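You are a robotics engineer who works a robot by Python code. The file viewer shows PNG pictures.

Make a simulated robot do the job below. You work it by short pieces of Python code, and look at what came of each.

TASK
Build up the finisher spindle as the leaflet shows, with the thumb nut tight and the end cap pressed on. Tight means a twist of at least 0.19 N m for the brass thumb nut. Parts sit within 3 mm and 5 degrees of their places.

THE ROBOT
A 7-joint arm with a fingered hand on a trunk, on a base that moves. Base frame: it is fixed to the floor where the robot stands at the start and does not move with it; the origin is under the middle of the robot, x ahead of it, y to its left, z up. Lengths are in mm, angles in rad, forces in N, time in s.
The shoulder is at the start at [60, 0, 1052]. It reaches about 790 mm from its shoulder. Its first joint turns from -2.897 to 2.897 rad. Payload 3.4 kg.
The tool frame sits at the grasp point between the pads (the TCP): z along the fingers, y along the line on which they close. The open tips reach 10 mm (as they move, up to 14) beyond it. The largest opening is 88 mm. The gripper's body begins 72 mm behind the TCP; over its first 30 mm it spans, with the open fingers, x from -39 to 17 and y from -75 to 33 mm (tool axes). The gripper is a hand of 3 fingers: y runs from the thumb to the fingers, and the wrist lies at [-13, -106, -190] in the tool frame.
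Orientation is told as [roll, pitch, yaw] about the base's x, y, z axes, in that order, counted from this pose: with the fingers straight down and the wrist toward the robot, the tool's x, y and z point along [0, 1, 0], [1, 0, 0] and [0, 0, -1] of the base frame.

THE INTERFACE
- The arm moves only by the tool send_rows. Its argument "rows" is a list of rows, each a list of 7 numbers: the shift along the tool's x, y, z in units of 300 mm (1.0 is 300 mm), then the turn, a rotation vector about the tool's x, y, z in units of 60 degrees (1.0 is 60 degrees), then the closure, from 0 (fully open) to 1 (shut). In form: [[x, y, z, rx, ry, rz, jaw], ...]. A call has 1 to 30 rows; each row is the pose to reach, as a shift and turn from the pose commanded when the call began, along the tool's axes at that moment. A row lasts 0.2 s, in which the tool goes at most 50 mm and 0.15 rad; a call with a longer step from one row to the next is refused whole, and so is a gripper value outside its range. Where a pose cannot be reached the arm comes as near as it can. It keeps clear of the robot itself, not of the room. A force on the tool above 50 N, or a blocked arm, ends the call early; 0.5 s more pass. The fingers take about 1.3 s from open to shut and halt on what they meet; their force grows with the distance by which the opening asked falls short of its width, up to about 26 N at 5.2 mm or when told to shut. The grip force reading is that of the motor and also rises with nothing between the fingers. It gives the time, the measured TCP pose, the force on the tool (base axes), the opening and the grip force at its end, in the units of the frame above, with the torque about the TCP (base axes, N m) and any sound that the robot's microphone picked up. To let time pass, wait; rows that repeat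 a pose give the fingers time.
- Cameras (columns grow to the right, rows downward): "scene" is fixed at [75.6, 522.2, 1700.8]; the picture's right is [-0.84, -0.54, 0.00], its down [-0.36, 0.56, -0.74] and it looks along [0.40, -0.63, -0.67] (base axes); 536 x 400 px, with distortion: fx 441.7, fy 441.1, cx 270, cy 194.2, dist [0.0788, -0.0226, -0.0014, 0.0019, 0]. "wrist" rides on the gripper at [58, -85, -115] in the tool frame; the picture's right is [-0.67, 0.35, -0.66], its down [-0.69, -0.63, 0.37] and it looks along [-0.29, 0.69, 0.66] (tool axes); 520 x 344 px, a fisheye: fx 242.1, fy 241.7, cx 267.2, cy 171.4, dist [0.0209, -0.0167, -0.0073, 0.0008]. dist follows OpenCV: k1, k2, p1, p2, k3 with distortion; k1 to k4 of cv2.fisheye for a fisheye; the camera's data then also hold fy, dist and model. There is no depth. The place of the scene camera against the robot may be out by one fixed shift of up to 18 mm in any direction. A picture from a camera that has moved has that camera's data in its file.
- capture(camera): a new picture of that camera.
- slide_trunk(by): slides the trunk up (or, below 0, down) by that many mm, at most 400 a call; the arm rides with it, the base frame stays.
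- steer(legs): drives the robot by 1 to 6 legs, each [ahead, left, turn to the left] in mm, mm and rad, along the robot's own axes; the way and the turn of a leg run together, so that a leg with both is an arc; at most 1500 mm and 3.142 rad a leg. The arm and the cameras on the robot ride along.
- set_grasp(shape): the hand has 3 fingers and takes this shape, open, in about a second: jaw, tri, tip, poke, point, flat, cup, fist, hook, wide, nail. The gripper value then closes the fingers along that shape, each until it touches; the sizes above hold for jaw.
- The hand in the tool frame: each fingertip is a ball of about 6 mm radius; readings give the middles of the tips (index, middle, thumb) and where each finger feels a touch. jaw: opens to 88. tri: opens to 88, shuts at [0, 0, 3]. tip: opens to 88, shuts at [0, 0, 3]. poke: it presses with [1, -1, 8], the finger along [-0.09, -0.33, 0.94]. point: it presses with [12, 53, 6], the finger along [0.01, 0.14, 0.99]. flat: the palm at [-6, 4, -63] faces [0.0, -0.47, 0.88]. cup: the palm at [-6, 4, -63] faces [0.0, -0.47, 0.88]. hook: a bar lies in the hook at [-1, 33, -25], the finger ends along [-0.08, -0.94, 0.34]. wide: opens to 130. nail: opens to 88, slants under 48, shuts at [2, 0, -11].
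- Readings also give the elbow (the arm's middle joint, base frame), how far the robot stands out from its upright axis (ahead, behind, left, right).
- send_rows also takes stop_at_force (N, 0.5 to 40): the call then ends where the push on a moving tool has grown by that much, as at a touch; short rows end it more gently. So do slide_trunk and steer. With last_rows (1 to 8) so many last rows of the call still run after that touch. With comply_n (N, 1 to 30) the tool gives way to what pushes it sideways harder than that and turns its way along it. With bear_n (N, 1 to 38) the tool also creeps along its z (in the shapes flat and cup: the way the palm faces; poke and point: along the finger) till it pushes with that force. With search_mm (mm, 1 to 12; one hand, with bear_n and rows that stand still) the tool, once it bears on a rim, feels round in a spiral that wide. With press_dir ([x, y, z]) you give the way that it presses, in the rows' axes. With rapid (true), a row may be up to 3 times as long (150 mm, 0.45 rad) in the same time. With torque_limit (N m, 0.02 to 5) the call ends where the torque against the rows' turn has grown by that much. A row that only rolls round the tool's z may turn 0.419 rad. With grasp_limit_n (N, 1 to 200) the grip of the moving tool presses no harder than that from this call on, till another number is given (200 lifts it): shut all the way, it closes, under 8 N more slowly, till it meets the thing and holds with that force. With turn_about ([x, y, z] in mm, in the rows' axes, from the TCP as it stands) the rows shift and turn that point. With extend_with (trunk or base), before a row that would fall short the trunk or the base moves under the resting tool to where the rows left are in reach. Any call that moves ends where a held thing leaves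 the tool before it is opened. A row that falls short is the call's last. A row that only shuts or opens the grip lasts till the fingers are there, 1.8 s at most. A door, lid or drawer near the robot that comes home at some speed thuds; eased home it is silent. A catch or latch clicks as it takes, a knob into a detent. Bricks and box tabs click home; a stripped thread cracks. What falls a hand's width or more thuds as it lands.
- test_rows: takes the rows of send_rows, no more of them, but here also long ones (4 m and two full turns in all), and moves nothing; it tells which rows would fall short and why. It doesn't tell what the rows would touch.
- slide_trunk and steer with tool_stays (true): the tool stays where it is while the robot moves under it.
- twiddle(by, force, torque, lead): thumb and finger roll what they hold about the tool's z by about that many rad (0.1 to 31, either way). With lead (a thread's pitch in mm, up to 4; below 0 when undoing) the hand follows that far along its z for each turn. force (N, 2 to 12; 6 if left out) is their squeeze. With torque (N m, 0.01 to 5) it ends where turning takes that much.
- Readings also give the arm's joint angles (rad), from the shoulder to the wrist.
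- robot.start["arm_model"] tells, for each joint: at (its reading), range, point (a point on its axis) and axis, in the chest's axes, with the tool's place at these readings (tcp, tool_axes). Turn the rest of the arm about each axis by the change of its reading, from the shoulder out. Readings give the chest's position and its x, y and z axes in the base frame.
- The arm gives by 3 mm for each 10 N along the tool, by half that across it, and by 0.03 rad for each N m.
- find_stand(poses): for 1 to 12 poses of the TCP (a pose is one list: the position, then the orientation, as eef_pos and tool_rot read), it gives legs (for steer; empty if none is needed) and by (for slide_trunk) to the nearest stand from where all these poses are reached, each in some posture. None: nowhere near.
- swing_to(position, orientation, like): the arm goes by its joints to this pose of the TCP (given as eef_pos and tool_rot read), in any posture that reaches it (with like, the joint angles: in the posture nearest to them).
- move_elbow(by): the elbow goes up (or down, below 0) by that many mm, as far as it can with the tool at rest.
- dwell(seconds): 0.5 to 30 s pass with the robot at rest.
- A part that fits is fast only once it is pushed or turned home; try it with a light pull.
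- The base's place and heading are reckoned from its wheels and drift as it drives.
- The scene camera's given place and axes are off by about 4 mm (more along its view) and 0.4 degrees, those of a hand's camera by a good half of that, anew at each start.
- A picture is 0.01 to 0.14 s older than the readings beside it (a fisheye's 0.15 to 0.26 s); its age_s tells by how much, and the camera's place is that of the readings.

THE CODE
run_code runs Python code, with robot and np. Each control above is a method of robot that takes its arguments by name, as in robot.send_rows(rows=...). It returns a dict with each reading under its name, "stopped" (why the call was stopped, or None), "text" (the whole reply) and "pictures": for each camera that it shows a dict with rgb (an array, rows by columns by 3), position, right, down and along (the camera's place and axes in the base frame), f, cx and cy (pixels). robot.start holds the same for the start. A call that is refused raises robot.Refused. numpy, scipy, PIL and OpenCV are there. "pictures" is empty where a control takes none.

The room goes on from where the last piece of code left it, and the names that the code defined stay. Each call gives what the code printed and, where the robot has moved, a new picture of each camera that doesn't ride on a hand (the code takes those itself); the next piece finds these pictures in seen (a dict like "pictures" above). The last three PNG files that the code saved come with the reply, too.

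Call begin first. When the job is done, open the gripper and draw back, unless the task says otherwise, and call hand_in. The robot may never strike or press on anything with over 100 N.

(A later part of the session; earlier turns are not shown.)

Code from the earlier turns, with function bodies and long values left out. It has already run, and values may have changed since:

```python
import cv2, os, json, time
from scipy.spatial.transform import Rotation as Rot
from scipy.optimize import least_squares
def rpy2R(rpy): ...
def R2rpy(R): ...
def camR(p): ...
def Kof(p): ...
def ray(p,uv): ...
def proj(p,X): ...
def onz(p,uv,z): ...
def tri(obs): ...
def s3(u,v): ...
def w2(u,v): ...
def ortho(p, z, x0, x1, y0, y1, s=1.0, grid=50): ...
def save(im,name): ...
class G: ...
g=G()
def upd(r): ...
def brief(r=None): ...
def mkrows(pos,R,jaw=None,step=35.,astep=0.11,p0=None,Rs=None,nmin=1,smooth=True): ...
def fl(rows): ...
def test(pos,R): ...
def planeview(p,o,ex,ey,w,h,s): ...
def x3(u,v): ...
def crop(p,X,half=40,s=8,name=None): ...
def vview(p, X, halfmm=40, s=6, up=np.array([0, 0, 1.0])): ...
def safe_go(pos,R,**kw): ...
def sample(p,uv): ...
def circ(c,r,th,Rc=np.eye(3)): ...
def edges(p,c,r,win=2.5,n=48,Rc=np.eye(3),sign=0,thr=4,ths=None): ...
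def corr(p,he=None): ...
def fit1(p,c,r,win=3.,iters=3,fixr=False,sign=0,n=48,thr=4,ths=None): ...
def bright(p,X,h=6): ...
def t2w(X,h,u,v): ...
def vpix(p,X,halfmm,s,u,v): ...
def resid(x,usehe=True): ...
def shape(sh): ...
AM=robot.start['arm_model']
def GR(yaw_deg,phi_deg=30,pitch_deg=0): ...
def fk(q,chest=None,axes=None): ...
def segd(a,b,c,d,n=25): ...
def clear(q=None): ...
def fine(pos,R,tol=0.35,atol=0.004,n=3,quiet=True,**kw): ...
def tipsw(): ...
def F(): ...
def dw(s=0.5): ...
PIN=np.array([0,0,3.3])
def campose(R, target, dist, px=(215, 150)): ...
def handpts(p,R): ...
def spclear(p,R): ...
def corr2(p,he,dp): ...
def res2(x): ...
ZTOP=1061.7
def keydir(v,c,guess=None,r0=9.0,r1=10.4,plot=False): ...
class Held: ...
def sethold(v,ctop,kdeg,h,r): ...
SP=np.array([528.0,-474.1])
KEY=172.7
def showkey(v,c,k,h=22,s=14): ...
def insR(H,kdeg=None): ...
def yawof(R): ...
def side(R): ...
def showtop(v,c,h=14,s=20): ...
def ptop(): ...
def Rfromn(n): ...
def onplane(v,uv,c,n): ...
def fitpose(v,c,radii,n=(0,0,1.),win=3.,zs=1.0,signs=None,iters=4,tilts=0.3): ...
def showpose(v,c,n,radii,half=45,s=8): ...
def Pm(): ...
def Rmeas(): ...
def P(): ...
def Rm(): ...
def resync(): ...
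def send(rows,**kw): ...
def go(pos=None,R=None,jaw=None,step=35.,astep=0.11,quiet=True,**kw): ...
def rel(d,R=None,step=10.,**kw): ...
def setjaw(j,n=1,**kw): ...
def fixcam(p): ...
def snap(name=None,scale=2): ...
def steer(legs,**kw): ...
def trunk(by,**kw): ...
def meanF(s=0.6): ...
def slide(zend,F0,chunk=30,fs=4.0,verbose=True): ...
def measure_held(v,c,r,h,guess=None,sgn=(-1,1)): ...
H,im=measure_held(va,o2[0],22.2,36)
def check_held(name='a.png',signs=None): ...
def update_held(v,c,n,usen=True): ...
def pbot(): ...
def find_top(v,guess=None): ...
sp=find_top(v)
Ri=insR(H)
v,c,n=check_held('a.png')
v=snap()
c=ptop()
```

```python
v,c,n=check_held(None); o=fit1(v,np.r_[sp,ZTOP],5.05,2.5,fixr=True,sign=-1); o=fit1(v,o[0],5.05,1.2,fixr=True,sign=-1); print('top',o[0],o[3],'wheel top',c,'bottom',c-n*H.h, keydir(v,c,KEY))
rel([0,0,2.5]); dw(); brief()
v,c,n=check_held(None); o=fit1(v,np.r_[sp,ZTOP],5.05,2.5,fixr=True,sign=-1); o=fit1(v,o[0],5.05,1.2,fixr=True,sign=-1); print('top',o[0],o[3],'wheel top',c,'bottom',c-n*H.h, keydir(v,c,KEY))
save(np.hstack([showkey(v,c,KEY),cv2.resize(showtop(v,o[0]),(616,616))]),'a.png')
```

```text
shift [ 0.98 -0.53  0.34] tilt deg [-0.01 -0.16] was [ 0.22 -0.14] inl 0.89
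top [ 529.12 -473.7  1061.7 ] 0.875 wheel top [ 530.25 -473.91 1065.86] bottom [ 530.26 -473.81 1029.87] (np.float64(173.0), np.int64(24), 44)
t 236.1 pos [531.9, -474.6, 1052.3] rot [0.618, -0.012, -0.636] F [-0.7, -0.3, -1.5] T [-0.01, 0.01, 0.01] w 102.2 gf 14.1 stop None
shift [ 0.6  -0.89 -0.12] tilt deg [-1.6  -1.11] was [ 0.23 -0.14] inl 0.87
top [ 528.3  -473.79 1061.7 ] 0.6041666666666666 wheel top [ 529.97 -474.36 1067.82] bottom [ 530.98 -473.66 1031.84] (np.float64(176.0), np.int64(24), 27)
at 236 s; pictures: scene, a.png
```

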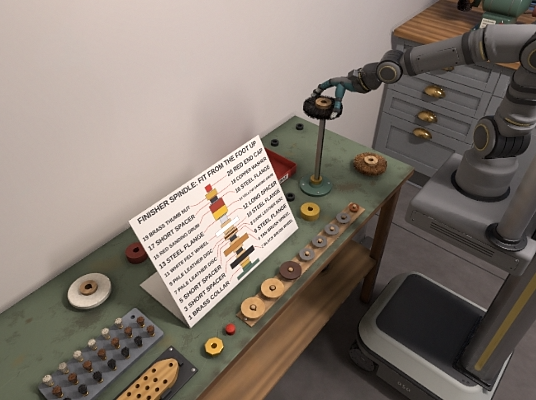

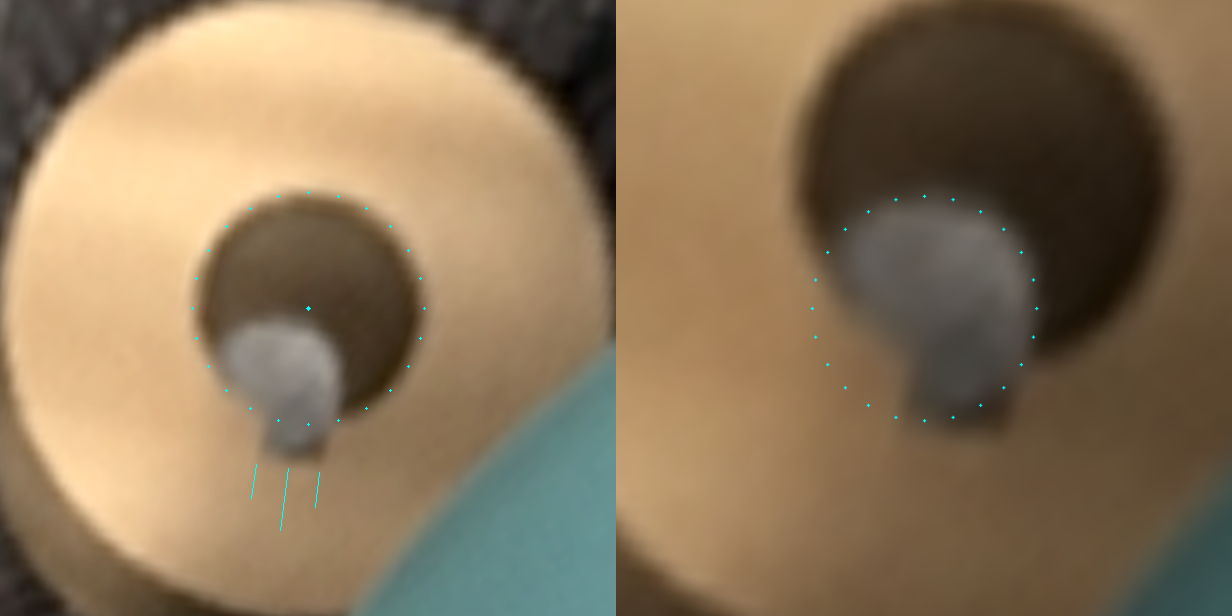

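```python
def turnz(deg,about=None,d=(0,0,0),**kw):
    about=ptop() if about is None else about; Rz=Rot.from_euler('z',deg,degrees=True).as_matrix()
    return go(about+Rz@(P()-about)+np.array(d,float),Rz@Rm(),**kw)
update_held(v,c,n,False)
turnz(-1.5,d=[-1.4,0.3,0])
r=rel([0,0,-18],step=1.2,stop_at_force=4); dw(); brief(); print(ptop(),pbot(),g.last['touch'])
v=snap(); c=ptop()
save(np.hstack([showkey(v,c,KEY),cv2.resize(crop(v,c,60,6),(616,616))]),'a.png')
```

```text
t 238.5 pos [529.0, -473.9, 1048.5] rot [0.618, -0.014, -0.653] F [-0.7, -0.7, -1.4] T [0.01, 0.01, 0.01] w 102.4 gf 14.1 stop stopped in row 7: the force on the tool changed by as much as was asked; the commanded pose now lies on the row's line, as far along as the tool got
t 239.0 pos [529.1, -473.8, 1048.7] rot [0.619, -0.014, -0.651] F [-1.8, 0.5, -1.5] T [0.04, 0.02, 0.02] w 102.3 gf 14.2 stop None
[ 528.33 -474.09 1063.61] [ 528.2  -474.02 1027.61] [[4.9, 53.0, -3.0], [-9.0, 51.3, 0.5], [1.1, -54.2, -7.5]]
at 239 s; pictures: scene, a.png
```

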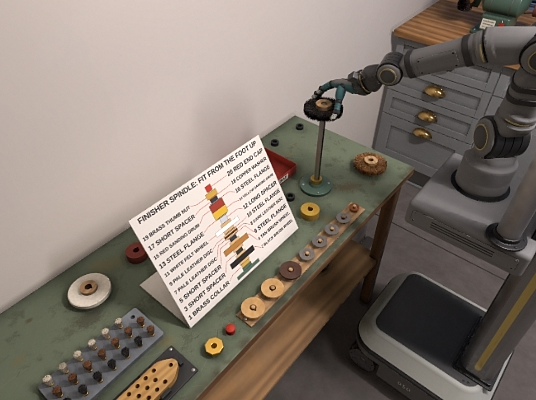

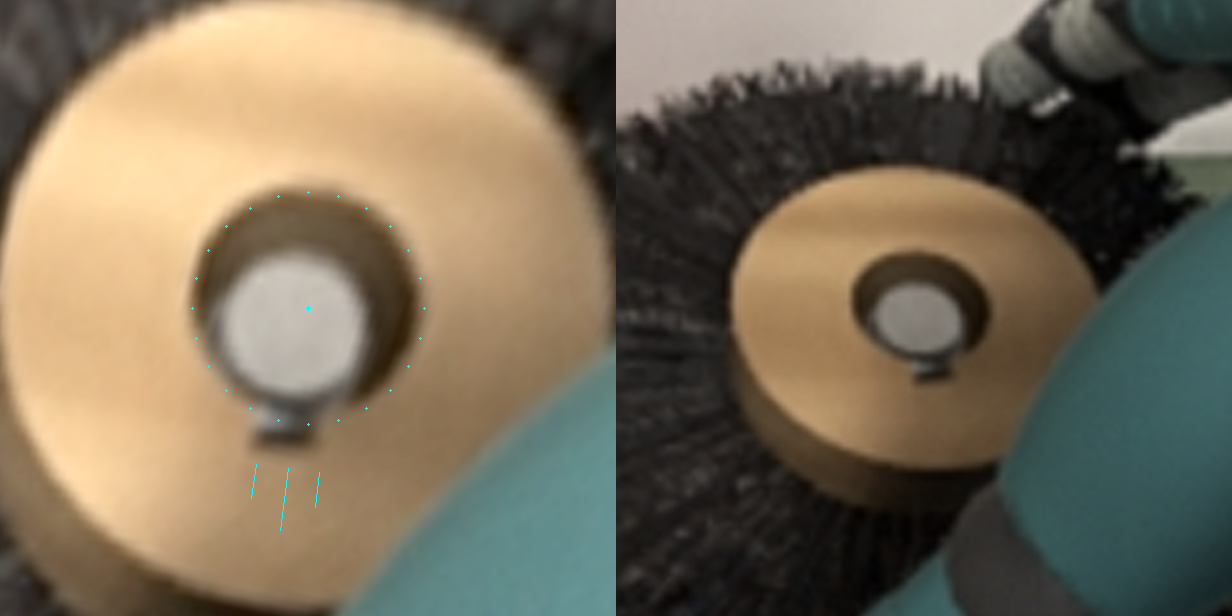

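```python
for k in range(3):
    r=rel([0,0,1012-pbot()[2]],step=1.2,stop_at_force=4); f=meanF(); print(f,ptop(),pbot())
    if not r['stopped'] or f[2]>1.5: break
v=snap(); c=ptop()
save(np.hstack([showkey(v,c,KEY),cv2.resize(crop(v,c,60,6),(616,616))]),'a.png')
```

```text
[ 0.4 -0.1 -0.6] [ 528.36 -474.12 1048.06] [ 528.24 -474.05 1012.06]
at 243 s; pictures: scene, a.png
```

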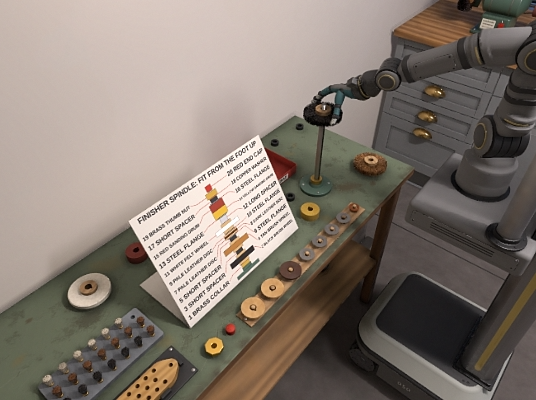

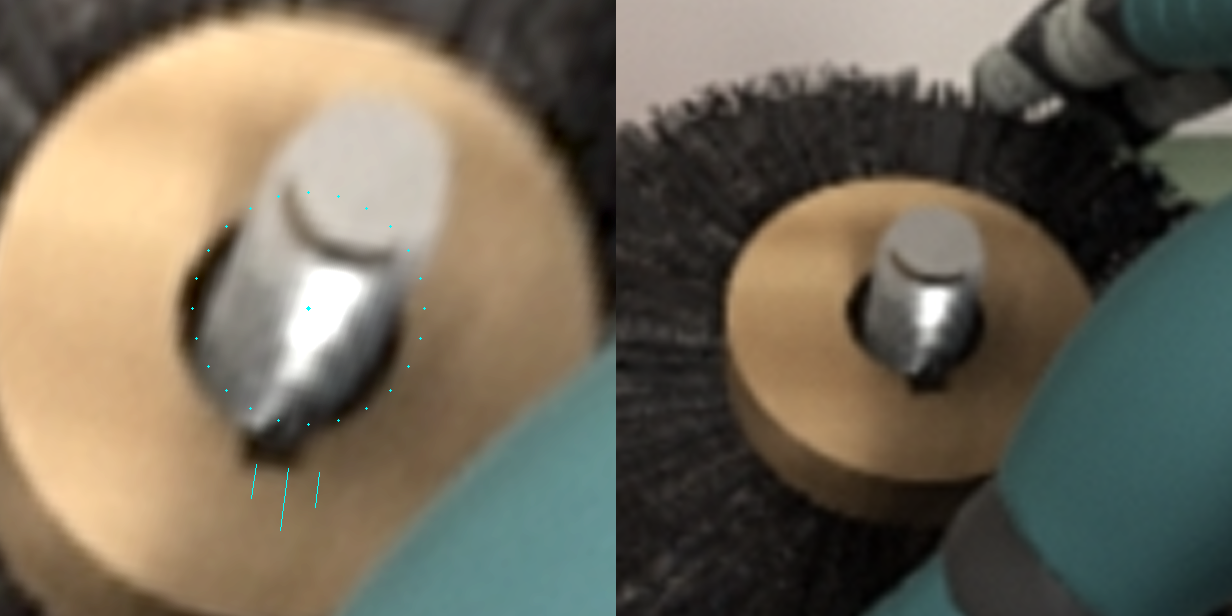

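```python
def slide(zend,F0,chunk=40,fs=4.5,verbose=True):
    # lower until the part's top would be at zend, or it seats
    nst=0
    while True:
        left=ptop()[2]-zend
        if left<0.5: return 'end'
        near=left<=17
        dz=min(chunk,left-14) if not near else left
        r=go(P()+[0,0,-dz],None,step=1.5 if near else 5,stop_at_force=fs); f=meanF()-F0
        if verbose: print(' z %.1f'%ptop()[2],'F',f,'w',g.last['width'],'stop' if r['stopped'] else '')
        if r['stopped']:
            nst+=1
            if f[2]>2 or nst>=4: return 'stop'
        if np.linalg.norm(f[:2])>1.2: rel(np.r_[np.clip(f[:2]*0.25,-0.7,0.7),0])
_brief=brief
def go(pos=None,R=None,jaw=None,step=35.,astep=0.11,quiet=True,**kw):
    pos=P() if pos is None else np.array(pos,float); R=Rm() if R is None else R
    if jaw is not None: g.jaw=jaw
    for it in range(8):
        rows=mkrows(pos,R,step=step,astep=astep)
        r=send(rows[:30],**kw)
        if r['stopped'] or len(rows)<=30: break
    if not quiet: brief(r)
    elif r['stopped']: print('  [stop]',r['eef_pos'],r['contact_force'],r['stopped'][:75])
    if np.linalg.norm(Pm()-pos)>6 and not r['stopped']: print('!! short',Pm()-pos,r['text'].split('\n')[-1])
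    for l in r['text'].split('\n'):
        if any(k in l for k in('sound','thud','click','crack')): print('  [sound]',l)
    return r
print(slide(791.6+36-6,np.array([0,0,-0.8]))); print(ptop(),clear(),g.last['touch']); vs=snap('a.png')
```

```text
z 1008.0 F [-0.4  0.3  0.4] w 100.9 
 z 968.2 F [-0.9  0.4  0.1] w 101.2 
 z 928.2 F [-0.3  0.4  0.3] w 101.2 
 z 888.2 F [-1.1 -0.7  0.2] w 101.2 
 z 848.2 F [0.6 1.  0.3] w 101.1 
 z 835.6 F [-2.6  0.5  0.1] w 101.6 
  [stop] [528.8, -474.9, 816.0] [-0.3, 0.2, 1.5] stopped in row 7: the force on the tool changed by as much as was asked; th
 z 831.1 F [-0.6  1.4  2. ] w 101.7 stop
  [stop] [528.3, -475.1, 815.8] [-0.5, 0.9, 2.3] stopped in row 4: the force on the tool changed by as much as was asked; th
 z 830.9 F [ 1.7 -0.1  3.5] w 100.9 stop
stop
[ 527.46 -474.6   830.91] {'fore': 160, 'wr': 108, 'elbow': array([ 208., -415., 1214.]), 'wrist': array([ 370., -503.,  961.])} [[5.4, 51.5, -1.2], [-8.4, 51.4, 1.2], [1.8, -54.7, -7.6]]
at 265 s; pictures: scene, a.png
```

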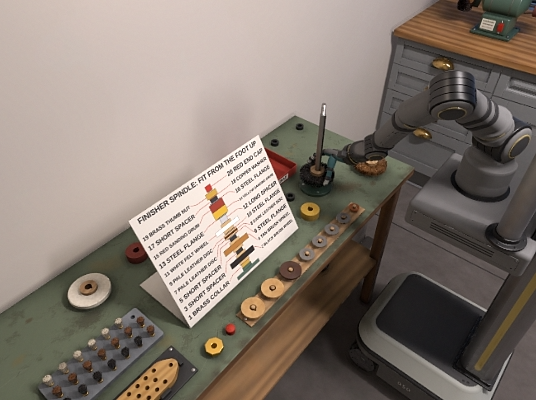

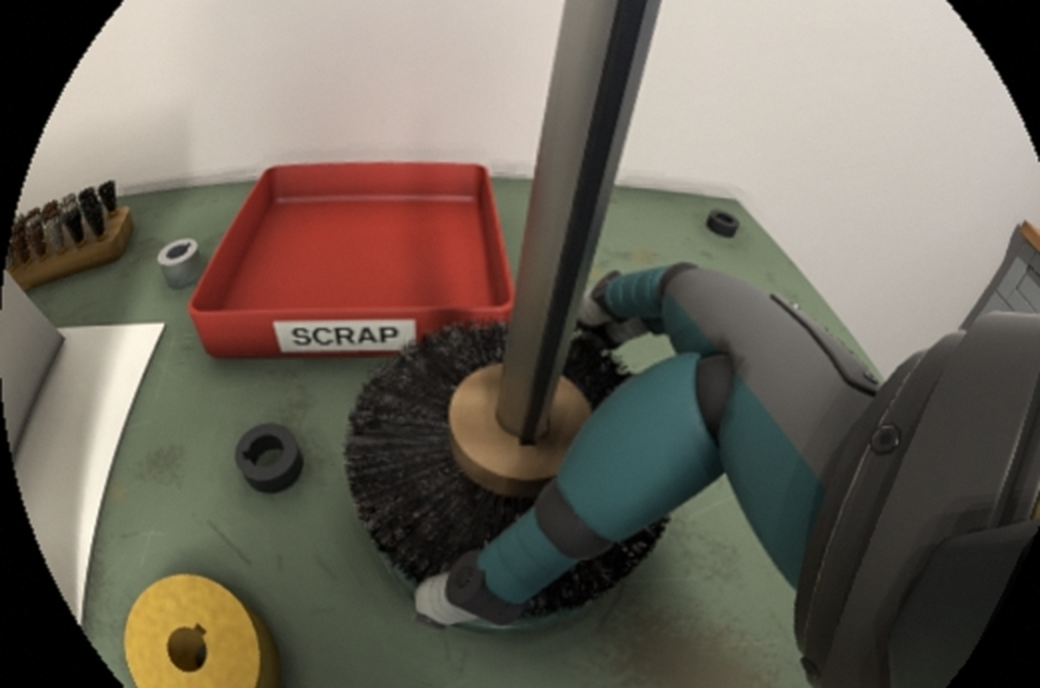

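```python
setjaw(0.0,2); print(g.last['width'],g.last.get('touch'))
rel(-Rm()[:,2]*25+[0,0,5],step=8,stop_at_force=5); rel(-side(Rm())*35+[0,0,15],step=20); dw()
def topz(v,r,z0,win=3):
    # height of a rim of radius r on the spindle's axis, with a free small xy offset
    c=np.r_[SP,z0]
    for it in range(3):
        uv=edges(v,c,r,win if it==0 else 1.5,72)
        f=lambda a: np.r_[(np.linalg.norm(onz(v,uv,a[2])[:,:2]-a[:2],axis=1)-r)/0.25]
        sol=least_squares(lambda a:np.r_[np.sign(f(a))*np.sqrt(np.log1p(f(a)**2)),(a[:2]-SP)/0.7],c); c=sol.x
    return c,np.mean(np.abs(f(c))<2)
v=snap(); c,inl=topz(v,22.0,828); print(c,inl); save(np.hstack([showpose(v,c,np.array([0,0,1.]),[22.0],60,6),cv2.resize(v['rgb'],(1088,720))]),'a.png')
print(clear())
```

```text
129.9 None
[ 526.81 -473.57  830.73] 0.9692307692307692
{'fore': 199, 'wr': 151, 'elbow': array([ 186., -453., 1258.]), 'wrist': array([ 340., -542., 1001.])}
at 270 s; pictures: scene, a.png
```

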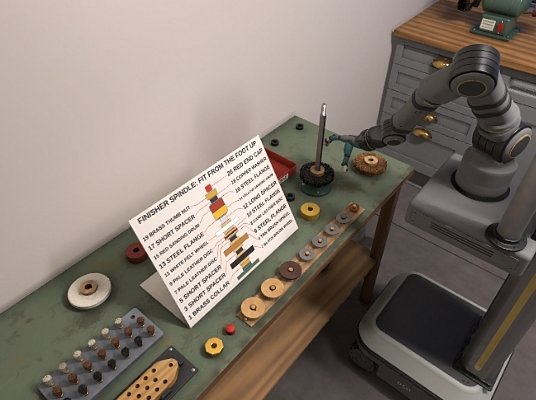

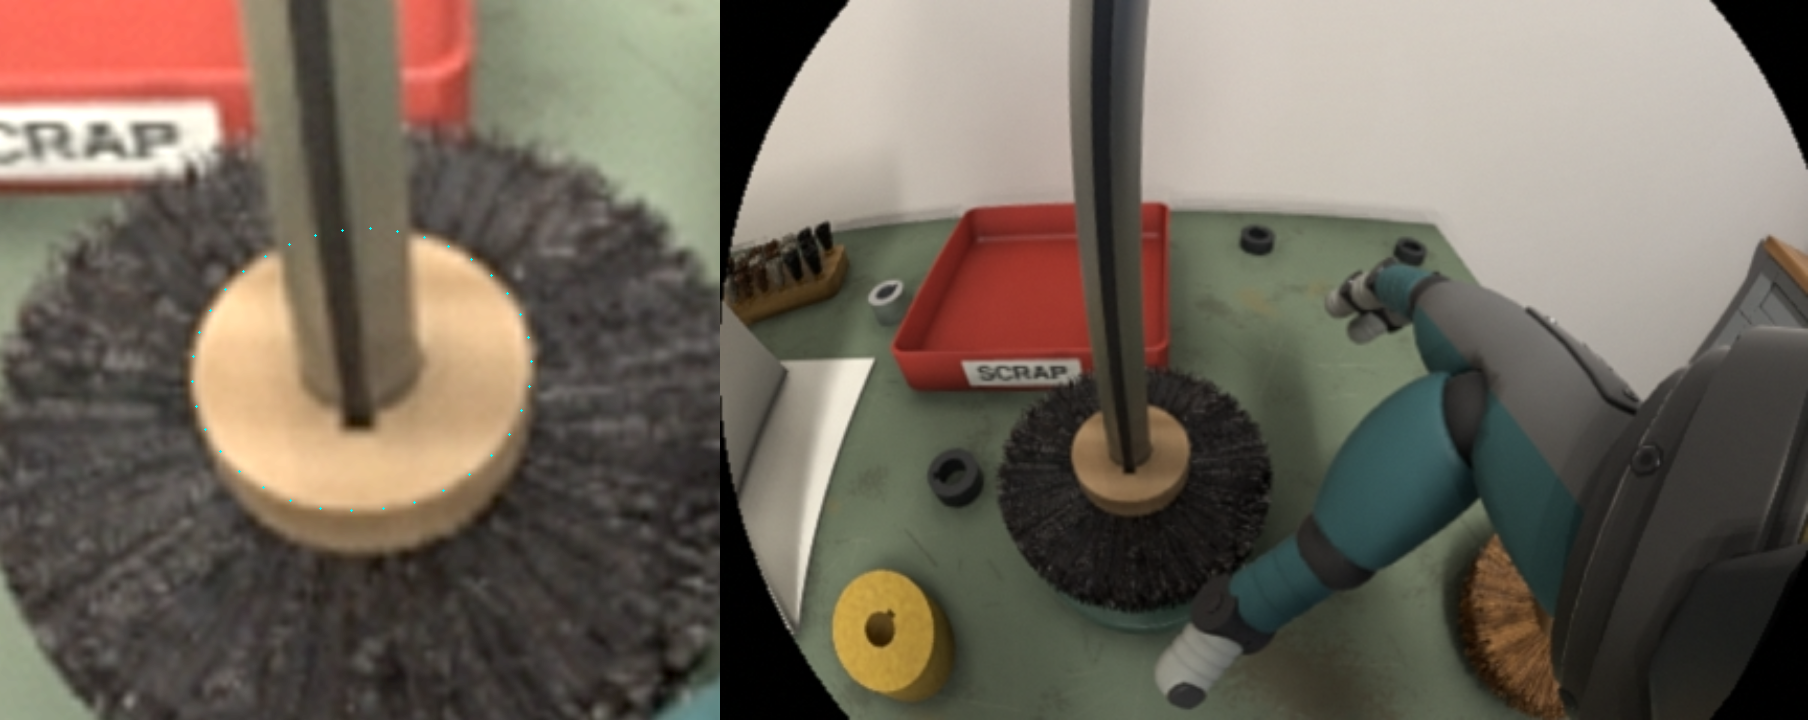

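```python
g.stack.append(('black',829.5))
go([520,-640,920],GR(-45,30)); shape('tip'); setjaw(0.42,2)
Rg=GR(-58,30); C=np.array([739.5,-735,771.3])
safe_go(C+[0,0,60]-side(Rg)*25-Rg@PIN,Rg); print(clear())
go(C+[0,0,22]-side(Rg)*8-Rg@PIN,Rg,step=20); dw()
v=snap('a.png'); o=fit1(v,C,15,4); o2=fit1(v,o[0],8.2,2,thr=2); kd=keydir(v,o2[0]); print(o[0],o[1],o[3],o2[0],o2[1],o2[3],kd); save(showkey(v,o2[0],kd[0]),'b.png')
```

```text
SKIP [ 716.9  -749.12  834.16] would fall short: row 5 (row 5: joint 7 at its end (1 is at the shoulder); short by 8.0 mm and 0.017 rad; another posture of the arm reaches the last pose; with extend_with the robot looks for a place from which the rows are in reach)
fingertips at the last pose, as now bent (base frame): [[734.0, -775.0, 831.0], [693.0, -761.0, 863.0], [701.0, -723.0, 832.0]]
{'fore': 230, 'wr': 207, 'elbow': array([ 171., -552., 1301.]), 'wrist': array([ 371., -641., 1078.])}
!! short [-8.82  3.41  4.84] chest axes: [[0.9927, -0.1206, -0.0002], [0.1206, 0.9927, -0.0005], [0.0002, 0.0005, 1.0]]
[ 737.22 -735.04  771.3 ] 14.398886999968202 0.875 [ 737.3  -734.92  771.3 ] 8.068045475742851 0.9583333333333334 (np.float64(87.0), np.int64(24), 39)
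at 278 s; pictures: scene, a.png, b.png
```

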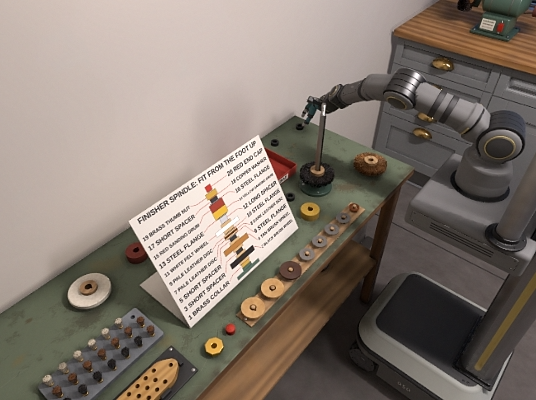

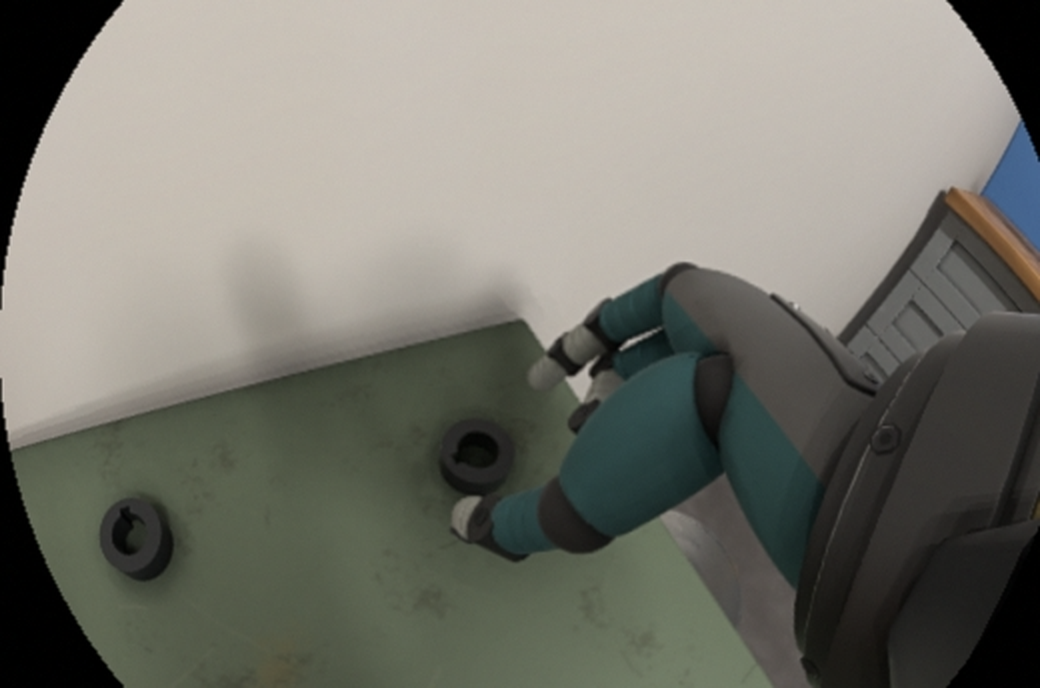

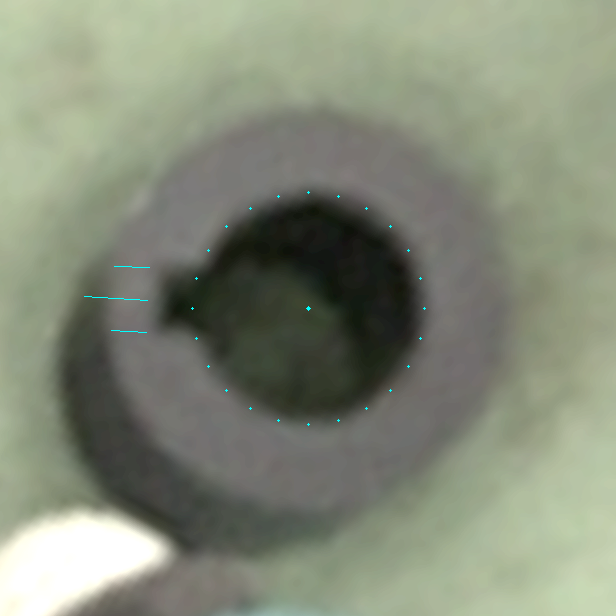

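```python
print(g.last['joint angles'],clear()); brief()
def safe_go(pos,R,**kw):
    t=test(pos,R)
    if not t.startswith('every row'): raise RuntimeError('not in reach %s: %s'%(np.round(pos),t))
    return go(pos,R,**kw)
RNG=np.array(AM['range'])
def ik(pos,R,q0,w=0.02,chest=None):
    q0=np.array(q0,float)
    def f(q):
        pts,Rr=fk(q,chest); return np.r_[(pts[-1]-pos)/100,Rot.from_matrix(Rr@R.T).as_rotvec()*2,w*(q-q0)*[1,1,2,1,.5,.5,.5]]
    s_=least_squares(f,np.clip(q0,RNG[:,0]+.01,RNG[:,1]-.01),bounds=(RNG[:,0],RNG[:,1])); e=f(s_.x)
    return s_.x,np.linalg.norm(e[:3])*100
qgood=[-0.438,1.381,-0.764,1.075,1.038,0.202,0.648]
for pos in ([737,-735,772],[640,-700,950]):
    q,e=ik(np.array(pos),Rg,qgood); print(q,e,clear(q))
```

```text
[2.855, -1.21, 2.478, 1.23, -1.592, -0.216, 3.007] {'fore': 173, 'wr': 234, 'elbow': array([ 345., -566., 1118.]), 'wrist': array([ 576., -703.,  959.])}
t 278.3 pos [722.8, -736.4, 801.2] rot [0.525, -0.004, -1.001] F [-0.6, 0.0, -0.8] T [-0.02, 0.03, 0.03] w 49.9 gf 0.1 stop None
[-0.29  1.37 -0.74  1.07  1.48  0.24  0.07] 0.016346590651478043 {'fore': 167, 'wr': 236, 'elbow': array([ 352., -567., 1079.]), 'wrist': array([ 591., -701.,  930.])}
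[-0.57  0.59 -0.8   1.78  0.94  0.2   0.25] 0.027921031612499706 {'fore': 199, 'wr': 201, 'elbow': array([ 250., -537., 1255.]), 'wrist': array([ 494., -666., 1108.])}
at 278 s; pictures: none, as the robot has not moved
```

```python
go([690,-730,900],Rg); 
pf=np.array([480,-830,1130.]); Rf=GR(-50,25)
safe_go(pf,Rf); print(g.last['joint angles'],clear())
q,e=ik(pf,Rf,[0,0.2,0,1.6,0.5,0.6,0]); print(q,e,clear(q))
def swing(pos,R,like):
    r=upd(robot.swing_to(position=[float(a) for a in pos],orientation=[float(a) for a in R2rpy(R)],like=[float(a) for a in like])); resync(); print(r['joint angles'],r['stopped']); return r
r=swing(pf,Rf,q); brief()
```

```text
!! short [ 15.   -3.2 -50.4] chest axes: [[0.9927, -0.1206, -0.0001], [0.1206, 0.9927, -0.0006], [0.0002, 0.0006, 1.0]]
[2.225, -0.463, 1.299, 1.785, -2.096, -0.981, 2.847] {'fore': 399, 'wr': 421, 'elbow': array([ 191., -533., 1291.]), 'wrist': array([ 342., -806., 1299.])}
[ 0.48 -0.05 -0.12  1.79  0.37  0.71  0.1 ] 0.008227623287926101 {'fore': 445, 'wr': 421, 'elbow': array([ 107., -603., 1315.]), 'wrist': array([ 342., -808., 1297.])}
[0.634, -0.047, 0.031, 1.787, 0.389, 0.71, 0.093] None
t 285.1 pos [479.8, -829.7, 1130.7] rot [0.438, -0.003, -0.869] F [-0.3, -0.8, 0.2] T [0.02, -0.01, -0.01] w 50.0 gf 0.1 stop None
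at 285 s; pictures: scene
```

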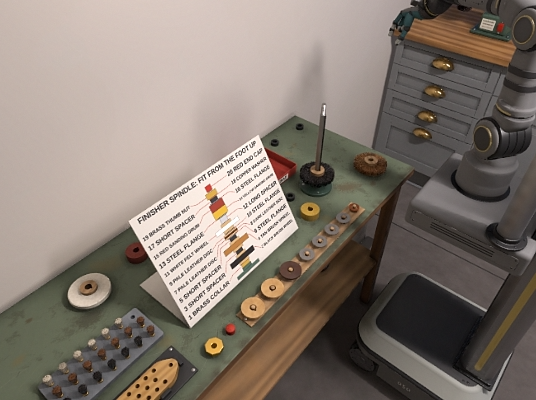

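```python
def meas(v,c,r,guess=None,thr=2,sg=(0,0),win=4):
    o=fit1(v,c,r,win,sign=sg[0],thr=thr,fixr=True); o2=fit1(v,o[0],8.2,2,sign=sg[1],thr=thr); o=fit1(v,o2[0],r,1.2,sign=sg[0],thr=thr); kd=keydir(v,o2[0],guess)
    print('  rim',o[0],round(o[1],2),round(o[3],2),'bore',o2[0][:2],round(o2[1],2),round(o2[3],2),'key',[float(a) for a in kd])
    return (o[0]*o[3]**2+o2[0]*o2[3]**2)/(o[3]**2+o2[3]**2),kd[0]
def pick_tip(C,r,h,Rg,zgrip=None,force=12,guess=None,sg=(0,0)):
    # hand is already near, open; C = centre of the part's top face
    global H
    C=np.array(C,float)
    safe_go(C+[0,0,20]-side(Rg)*8-Rg@PIN,Rg,step=20); dw()
    C,k=meas(snap(),C,r,guess,sg=sg)
    go(C+[0,0,4]-Rg@PIN,Rg,step=6,stop_at_force=4)
    if zgrip is None:
        r_=rel([0,0,-12],step=1.5,stop_at_force=2.5); print('  touch at pinch z',(P()+Rm()@PIN)[2]); rel([0,0,0.8])
    else: go(np.r_[C[:2],zgrip]-Rg@PIN,Rg,step=3,stop_at_force=3)
    dw(); C,k=meas(snap(),C,r,k,sg=sg); d=C-(P()+Rm()@PIN); d[2]=0; print('  off',d)
    if np.linalg.norm(d)>0.6: rel(d)
    setjaw(1.0,2,grasp_limit_n=force); r_=dw(); brief(); print('  ',r_['fingertips'],r_.get('touch'))
    v=snap(); C,k=meas(v,C,r,k,sg=sg); H=sethold(v,C,k,h,r); save(showkey(v,C,k,r+5,600/(2*r+10)),'b.png')
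    rel([0,0,20],step=5); r_=dw(); print('  ',r_['width'],r_.get('touch'))
    return check_held('a.png')
Rg=GR(-50,30)
safe_go([700,-735,900],Rg); print(g.last['joint angles'],clear())
v,c,n=pick_tip([737.3,-735,771.3],14.4,12,Rg); print(g.last['joint angles'])
```

```text
[0.11, 0.787, -0.075, 1.415, 0.199, 0.143, 0.611] {'fore': 233, 'wr': 249, 'elbow': array([ 294., -638., 1213.]), 'wrist': array([ 552., -721., 1058.])}
  rim [ 737.52 -734.77  771.3 ] 14.79 0.88 bore [ 737.91 -734.56] 8.09 0.96 key [86.5, 25.0, 35.0]
  [stop] [737.5, -736.9, 770.9] [0.3, 0.1, 1.4] stopped in row 9: the force on the tool changed by as much as was asked; th
  touch at pinch z 768.042456470984
  rim [ 737.01 -735.07  771.3 ] 14.64 0.92 bore [ 737.08 -734.96] 8.18 0.96 key [87.0, 24.0, 34.0]
  off [-1.    0.06  0.  ]
t 297.1 pos [737.2, -736.1, 770.7] rot [0.524, -0.003, -0.869] F [0.2, -0.4, 0.6] T [-0.04, -0.03, 0.03] w 23.0 gf 12.0 stop None
   [[-0.5, 15.6, 3.0], [-6.8, -2.3, -47.5], [-0.3, -19.9, 1.3]] [[-1.0, 12.8, 4.0], None, [0.1, -16.2, 1.7]]
  rim [ 736.45 -734.49  771.3 ] 14.47 0.71 bore [ 736.36 -734.55] 8.17 0.98 key [86.5, 23.0, 32.0]
held top [ 1.02 -1.03  0.89] up [ 0.5   0.   -0.87] key [ 0.6  -0.72  0.34]
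   23.0 [[0.4, 13.1, 3.9], None, [-0.2, -15.7, 2.3]]
shift [ 0.09 -0.11 -0.09] tilt deg [ 0.13 -0.06] was [-0.02  0.02] inl 0.73
[0.112, 1.18, -0.058, 1.087, 0.218, 0.066, 0.606]
at 299 s; pictures: scene, b.png, a.png
```

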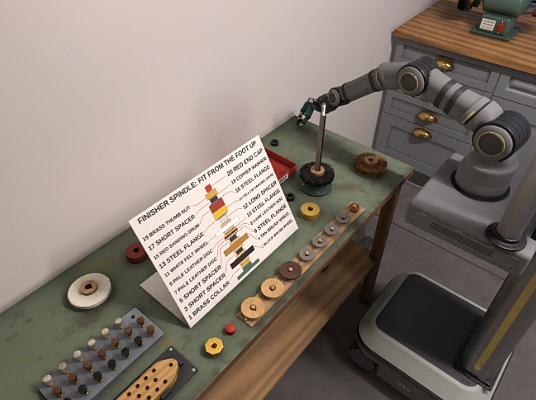

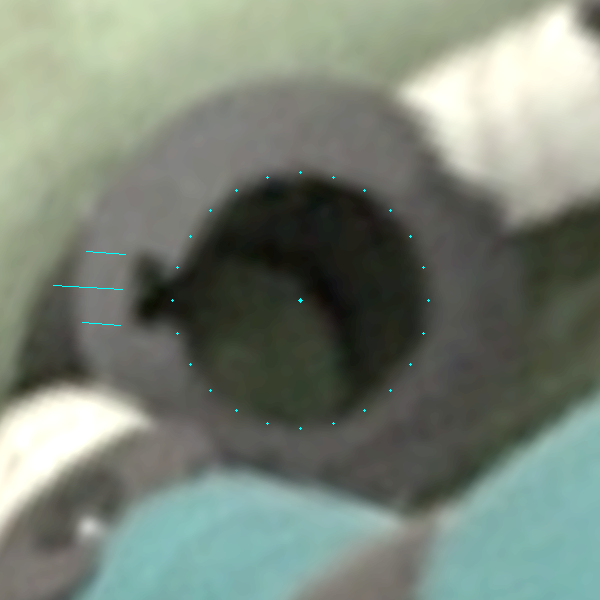

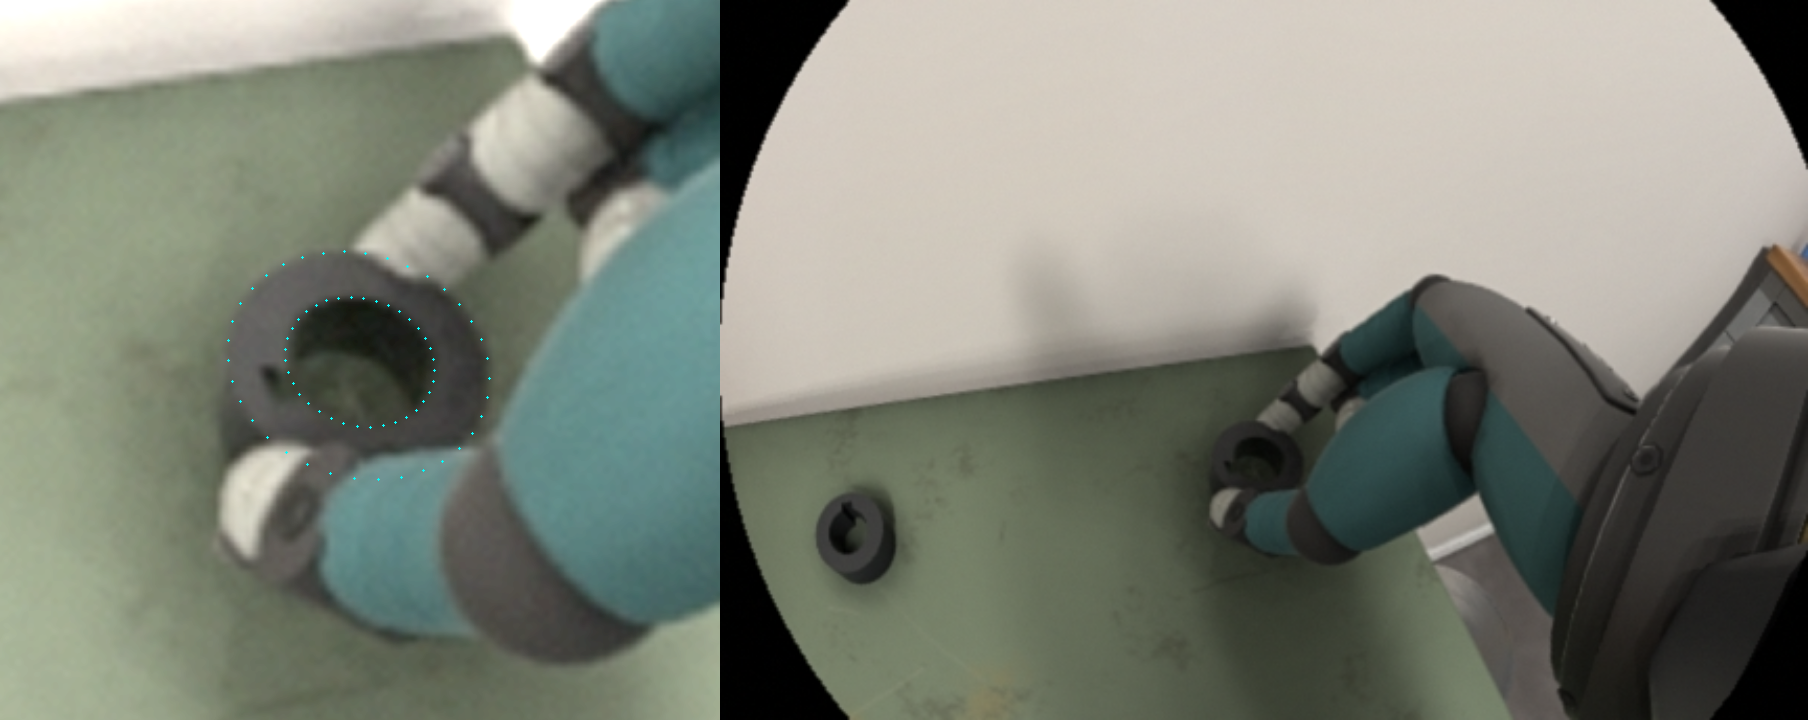

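```python
def hover(via=None,off=None):
    global Ri,sp
    Ri=insR(H); print('insert yaw',round(yawof(Ri),1))
    if via is not None: safe_go(via,Ri)
    off=H.r+18 if off is None else off
    safe_go(np.r_[SP,ZTOP+H.h+9]-side(Ri)*off-Ri@H.top,Ri,step=30); dw()
    v,c,n=check_held(None); sp=find_top(v); g.im1=showtop(v,np.r_[sp,ZTOP]); print(g.last['joint angles'])
    return v,c,n
def thread():
    global sp
    go(np.r_[sp,ZTOP+H.h+5]-Ri@H.top,Ri,step=15)
    zt=max(ZTOP,1031+H.h)
    r=go(np.r_[sp,zt]-Ri@H.top,Ri,step=2.5,stop_at_force=3); dw()
    if r['stopped']:
        print('stopped on the way',pbot(),F()); v,c,n=check_held('a.png'); return False
    v=snap(); c0=ptop()
    c,n,inl=fitpose(v,c0,[H.r,8.2],Rm()@H.up,win=1.8,zs=0.5,tilts=0.03)
    o=fit1(v,np.r_[sp,ZTOP],5.05,2.2,fixr=True,sign=-1); o=fit1(v,o[0],5.05,1.2,fixr=True,sign=-1)
    d=o[0][:2]-c[:2]; print('on thread: part moved',c-c0,'inl',round(inl,2),'spindle-part',d,round(o[3],2),'key',[float(a) for a in keydir(v,c,KEY)])
    save(np.hstack([showkey(v,c,KEY),cv2.resize(showtop(v,o[0]),(616,616))]),'a.png')
    if o[3]<0.6 or np.linalg.norm(d)>2.5: return False
    update_held(v,c,n,False)
    rel(np.r_[d,0]); return True
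def engage(zb=1012,fs=3.5):
    if pbot()[2]>1036: rel([0,0,1033-pbot()[2]],step=4,stop_at_force=fs)
    for k in range(3):
        r=rel([0,0,zb-pbot()[2]],step=1.2,stop_at_force=fs); f=meanF(); print('engage',f,pbot())
        if not r['stopped']: break
        if f[2]>1.2: break
    v=snap(); c=ptop(); save(np.hstack([showkey(v,c,KEY),cv2.resize(crop(v,c,60,6),(616,616))]),'b.png')
    return not r['stopped']
safe_go([680,-700,950],GR(-30,30)); v,c,n=hover([560,-600,1110])
if thread(): print(engage())
```

```text
insert yaw 36.4
shift [ 0.38 -0.68  0.11] tilt deg [-0.88 -1.24] was [-0.04 -0.07] inl 0.76
spindle [ 527.8 -472.3 1061.7] 0.9
[0.798, 0.66, 1.159, 1.429, 0.162, 1.059, -0.476]
on thread: part moved [ 0.44 -0.69  0.14] inl 0.73 spindle-part [-0.73  0.77] 1.0 key [167.0, 18.0, 40.0]
engage [ 0.4 -0.4  0.2] [ 527.7  -472.58 1011.97]
True
at 315 s; pictures: scene, a.png, b.png
```

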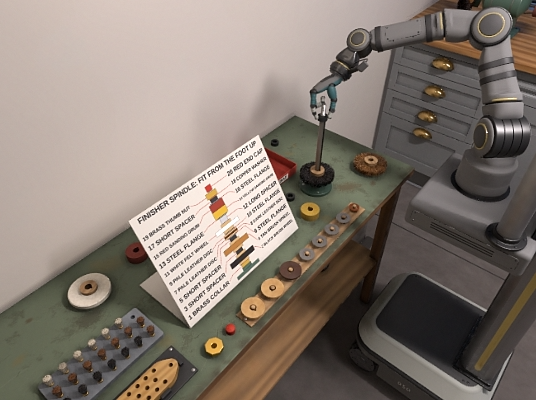

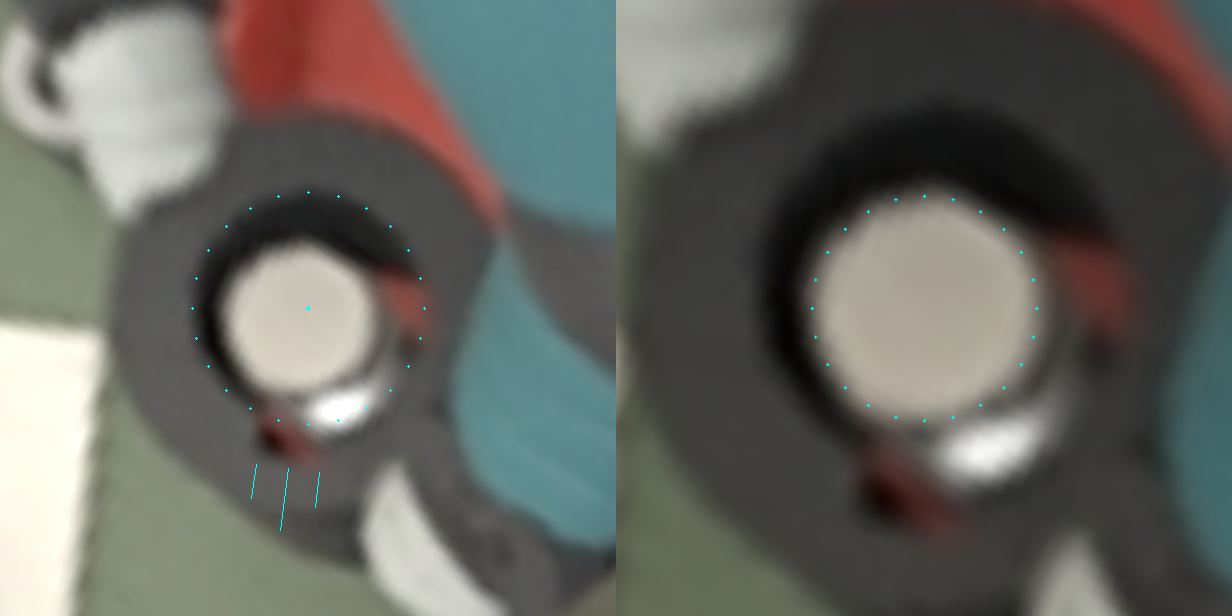

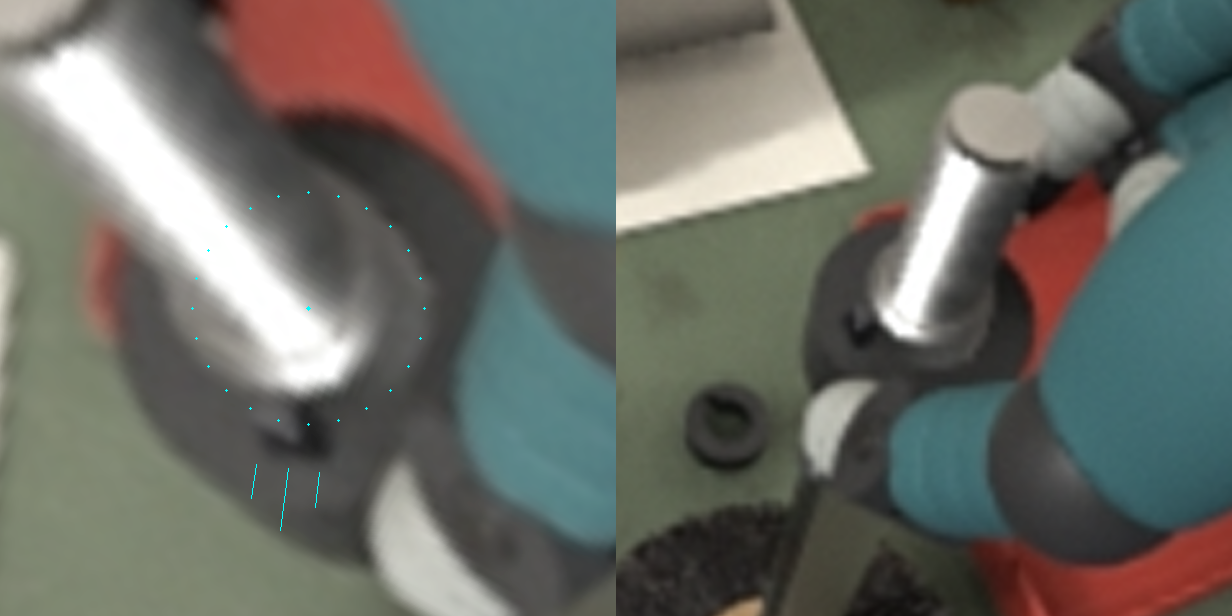

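```python
t=test(P()+[0,0,-185],Rm()); print(t[:100]); assert t.startswith('every')
print(slide(829.5+12-6,np.array([0,0,-0.1]))); print(ptop(),clear(),g.last['touch']); vs=snap('a.png')
```

```text
every row is in reach
fingertips at the last pose, as now bent (base frame): [[541.0, -463.0, 837.0]
 z 984.0 F [ 0.4 -0.3  0.3] w 22.4 
 z 944.2 F [ 0.3 -0.8  0.5] w 22.1 
 z 904.1 F [-1.  -0.9  1. ] w 22.1 
 z 864.1 F [0.3 1.1 0.9] w 22.1 
 z 849.5 F [-0.7  1.2  0.5] w 22.1 
  [stop] [529.0, -471.8, 840.2] [-1.1, 0.0, 2.6] stopped in row 10: the force on the tool changed by as much as was asked; t
 z 840.1 F [-0.7 -0.3  1.8] w 22.2 stop
  [stop] [529.0, -471.7, 840.2] [0.1, -0.2, 1.7] stopped in row 4: the force on the tool changed by as much as was asked; th
 z 840.1 F [-0.7  0.6  1.3] w 22.2 stop
  [stop] [528.9, -471.6, 840.2] [-0.8, 0.1, 1.6] stopped in row 4: the force on the tool changed by as much as was asked; th
 z 840.1 F [ 0.3 -0.6  2.1] w 22.2 stop
stop
[ 527.81 -472.48  840.09] {'fore': 147, 'wr': 98, 'elbow': array([ 274., -738., 1168.]), 'wrist': array([ 509., -620.,  999.])} [[-0.6, 12.4, 2.5], None, [-1.3, -15.6, 2.2]]
at 336 s; pictures: scene, a.png
```

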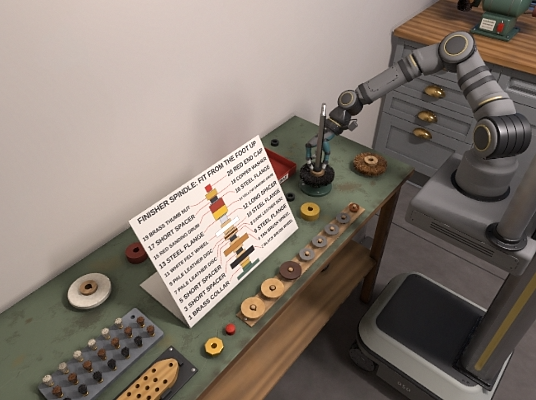

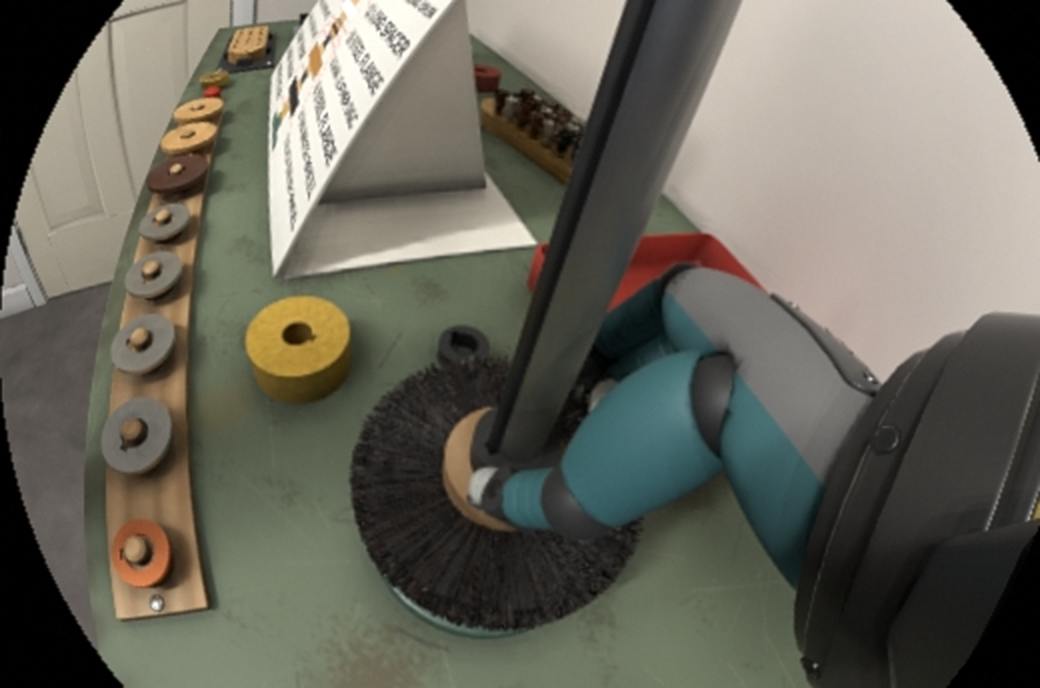

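```python
g.stack.append(('spacer',840.1))
def release(j,back=25,out=60,up=30):
    setjaw(j,2); print('open',g.last['width'],g.last.get('touch'))
    rel(-Rm()[:,2]*back,step=8,stop_at_force=5); rel(-side(Rm())*out+[0,0,up],step=20)
release(0.42); v=snap('c.png')
safe_go([500,-660,930],GR(-20,30)); safe_go([430,-660,900],GR(-90,33)); print(g.last['joint angles'],clear())
shape('wide'); Rg=GR(-90,33)
print(test(np.array([421,-654.7,778]),Rg)[:150])
safe_go(np.array([421,-654.7,830])-side(Rg)*25,Rg); dw(); print(g.last['joint angles'],clear())
v=snap('a.png'); C,k=meas(v,[421,-654.7,794.8],22,sg=(-1,1)); save(showkey(v,C,k,70,6),'b.png')
```

```text
open 51.7 None
Traceback (most recent call last):
  File "code51", line 7, in <module>
    safe_go([500,-660,930],GR(-20,30)); safe_go([430,-660,900],GR(-90,33)); print(g.last['joint angles'],clear())
                                        ~~~~~~~^^^^^^^^^^^^^^^^^^^^^^^^^^^
  File "code46", line 5, in safe_go
    if not t.startswith('every row'): raise RuntimeError('not in reach %s: %s'%(np.round(pos),t))
                                      ^^^^^^^^^^^^^^^^^^^^^^^^^^^^^^^^^^^^^^^^^^^^^^^^^^^^^^^^^^^
RuntimeError: not in reach [ 430 -660  900]: would fall short: row 4, 5, 6, 7 (row 4: joint 4 at its end (1 is at the shoulder); short by 10.0 mm and 0.14 rad; the last pose is in reach with the trunk moved by -50.0 mm; with extend_with the robot looks for a place from which the rows are in reach)
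fingertips at the last pose, as now bent (base frame): [[433.0, -691.0, 897.0], [403.0, -657.0, 929.0], [432.0, -628.0, 897.0]]
at 342 s; pictures: scene, c.png
```

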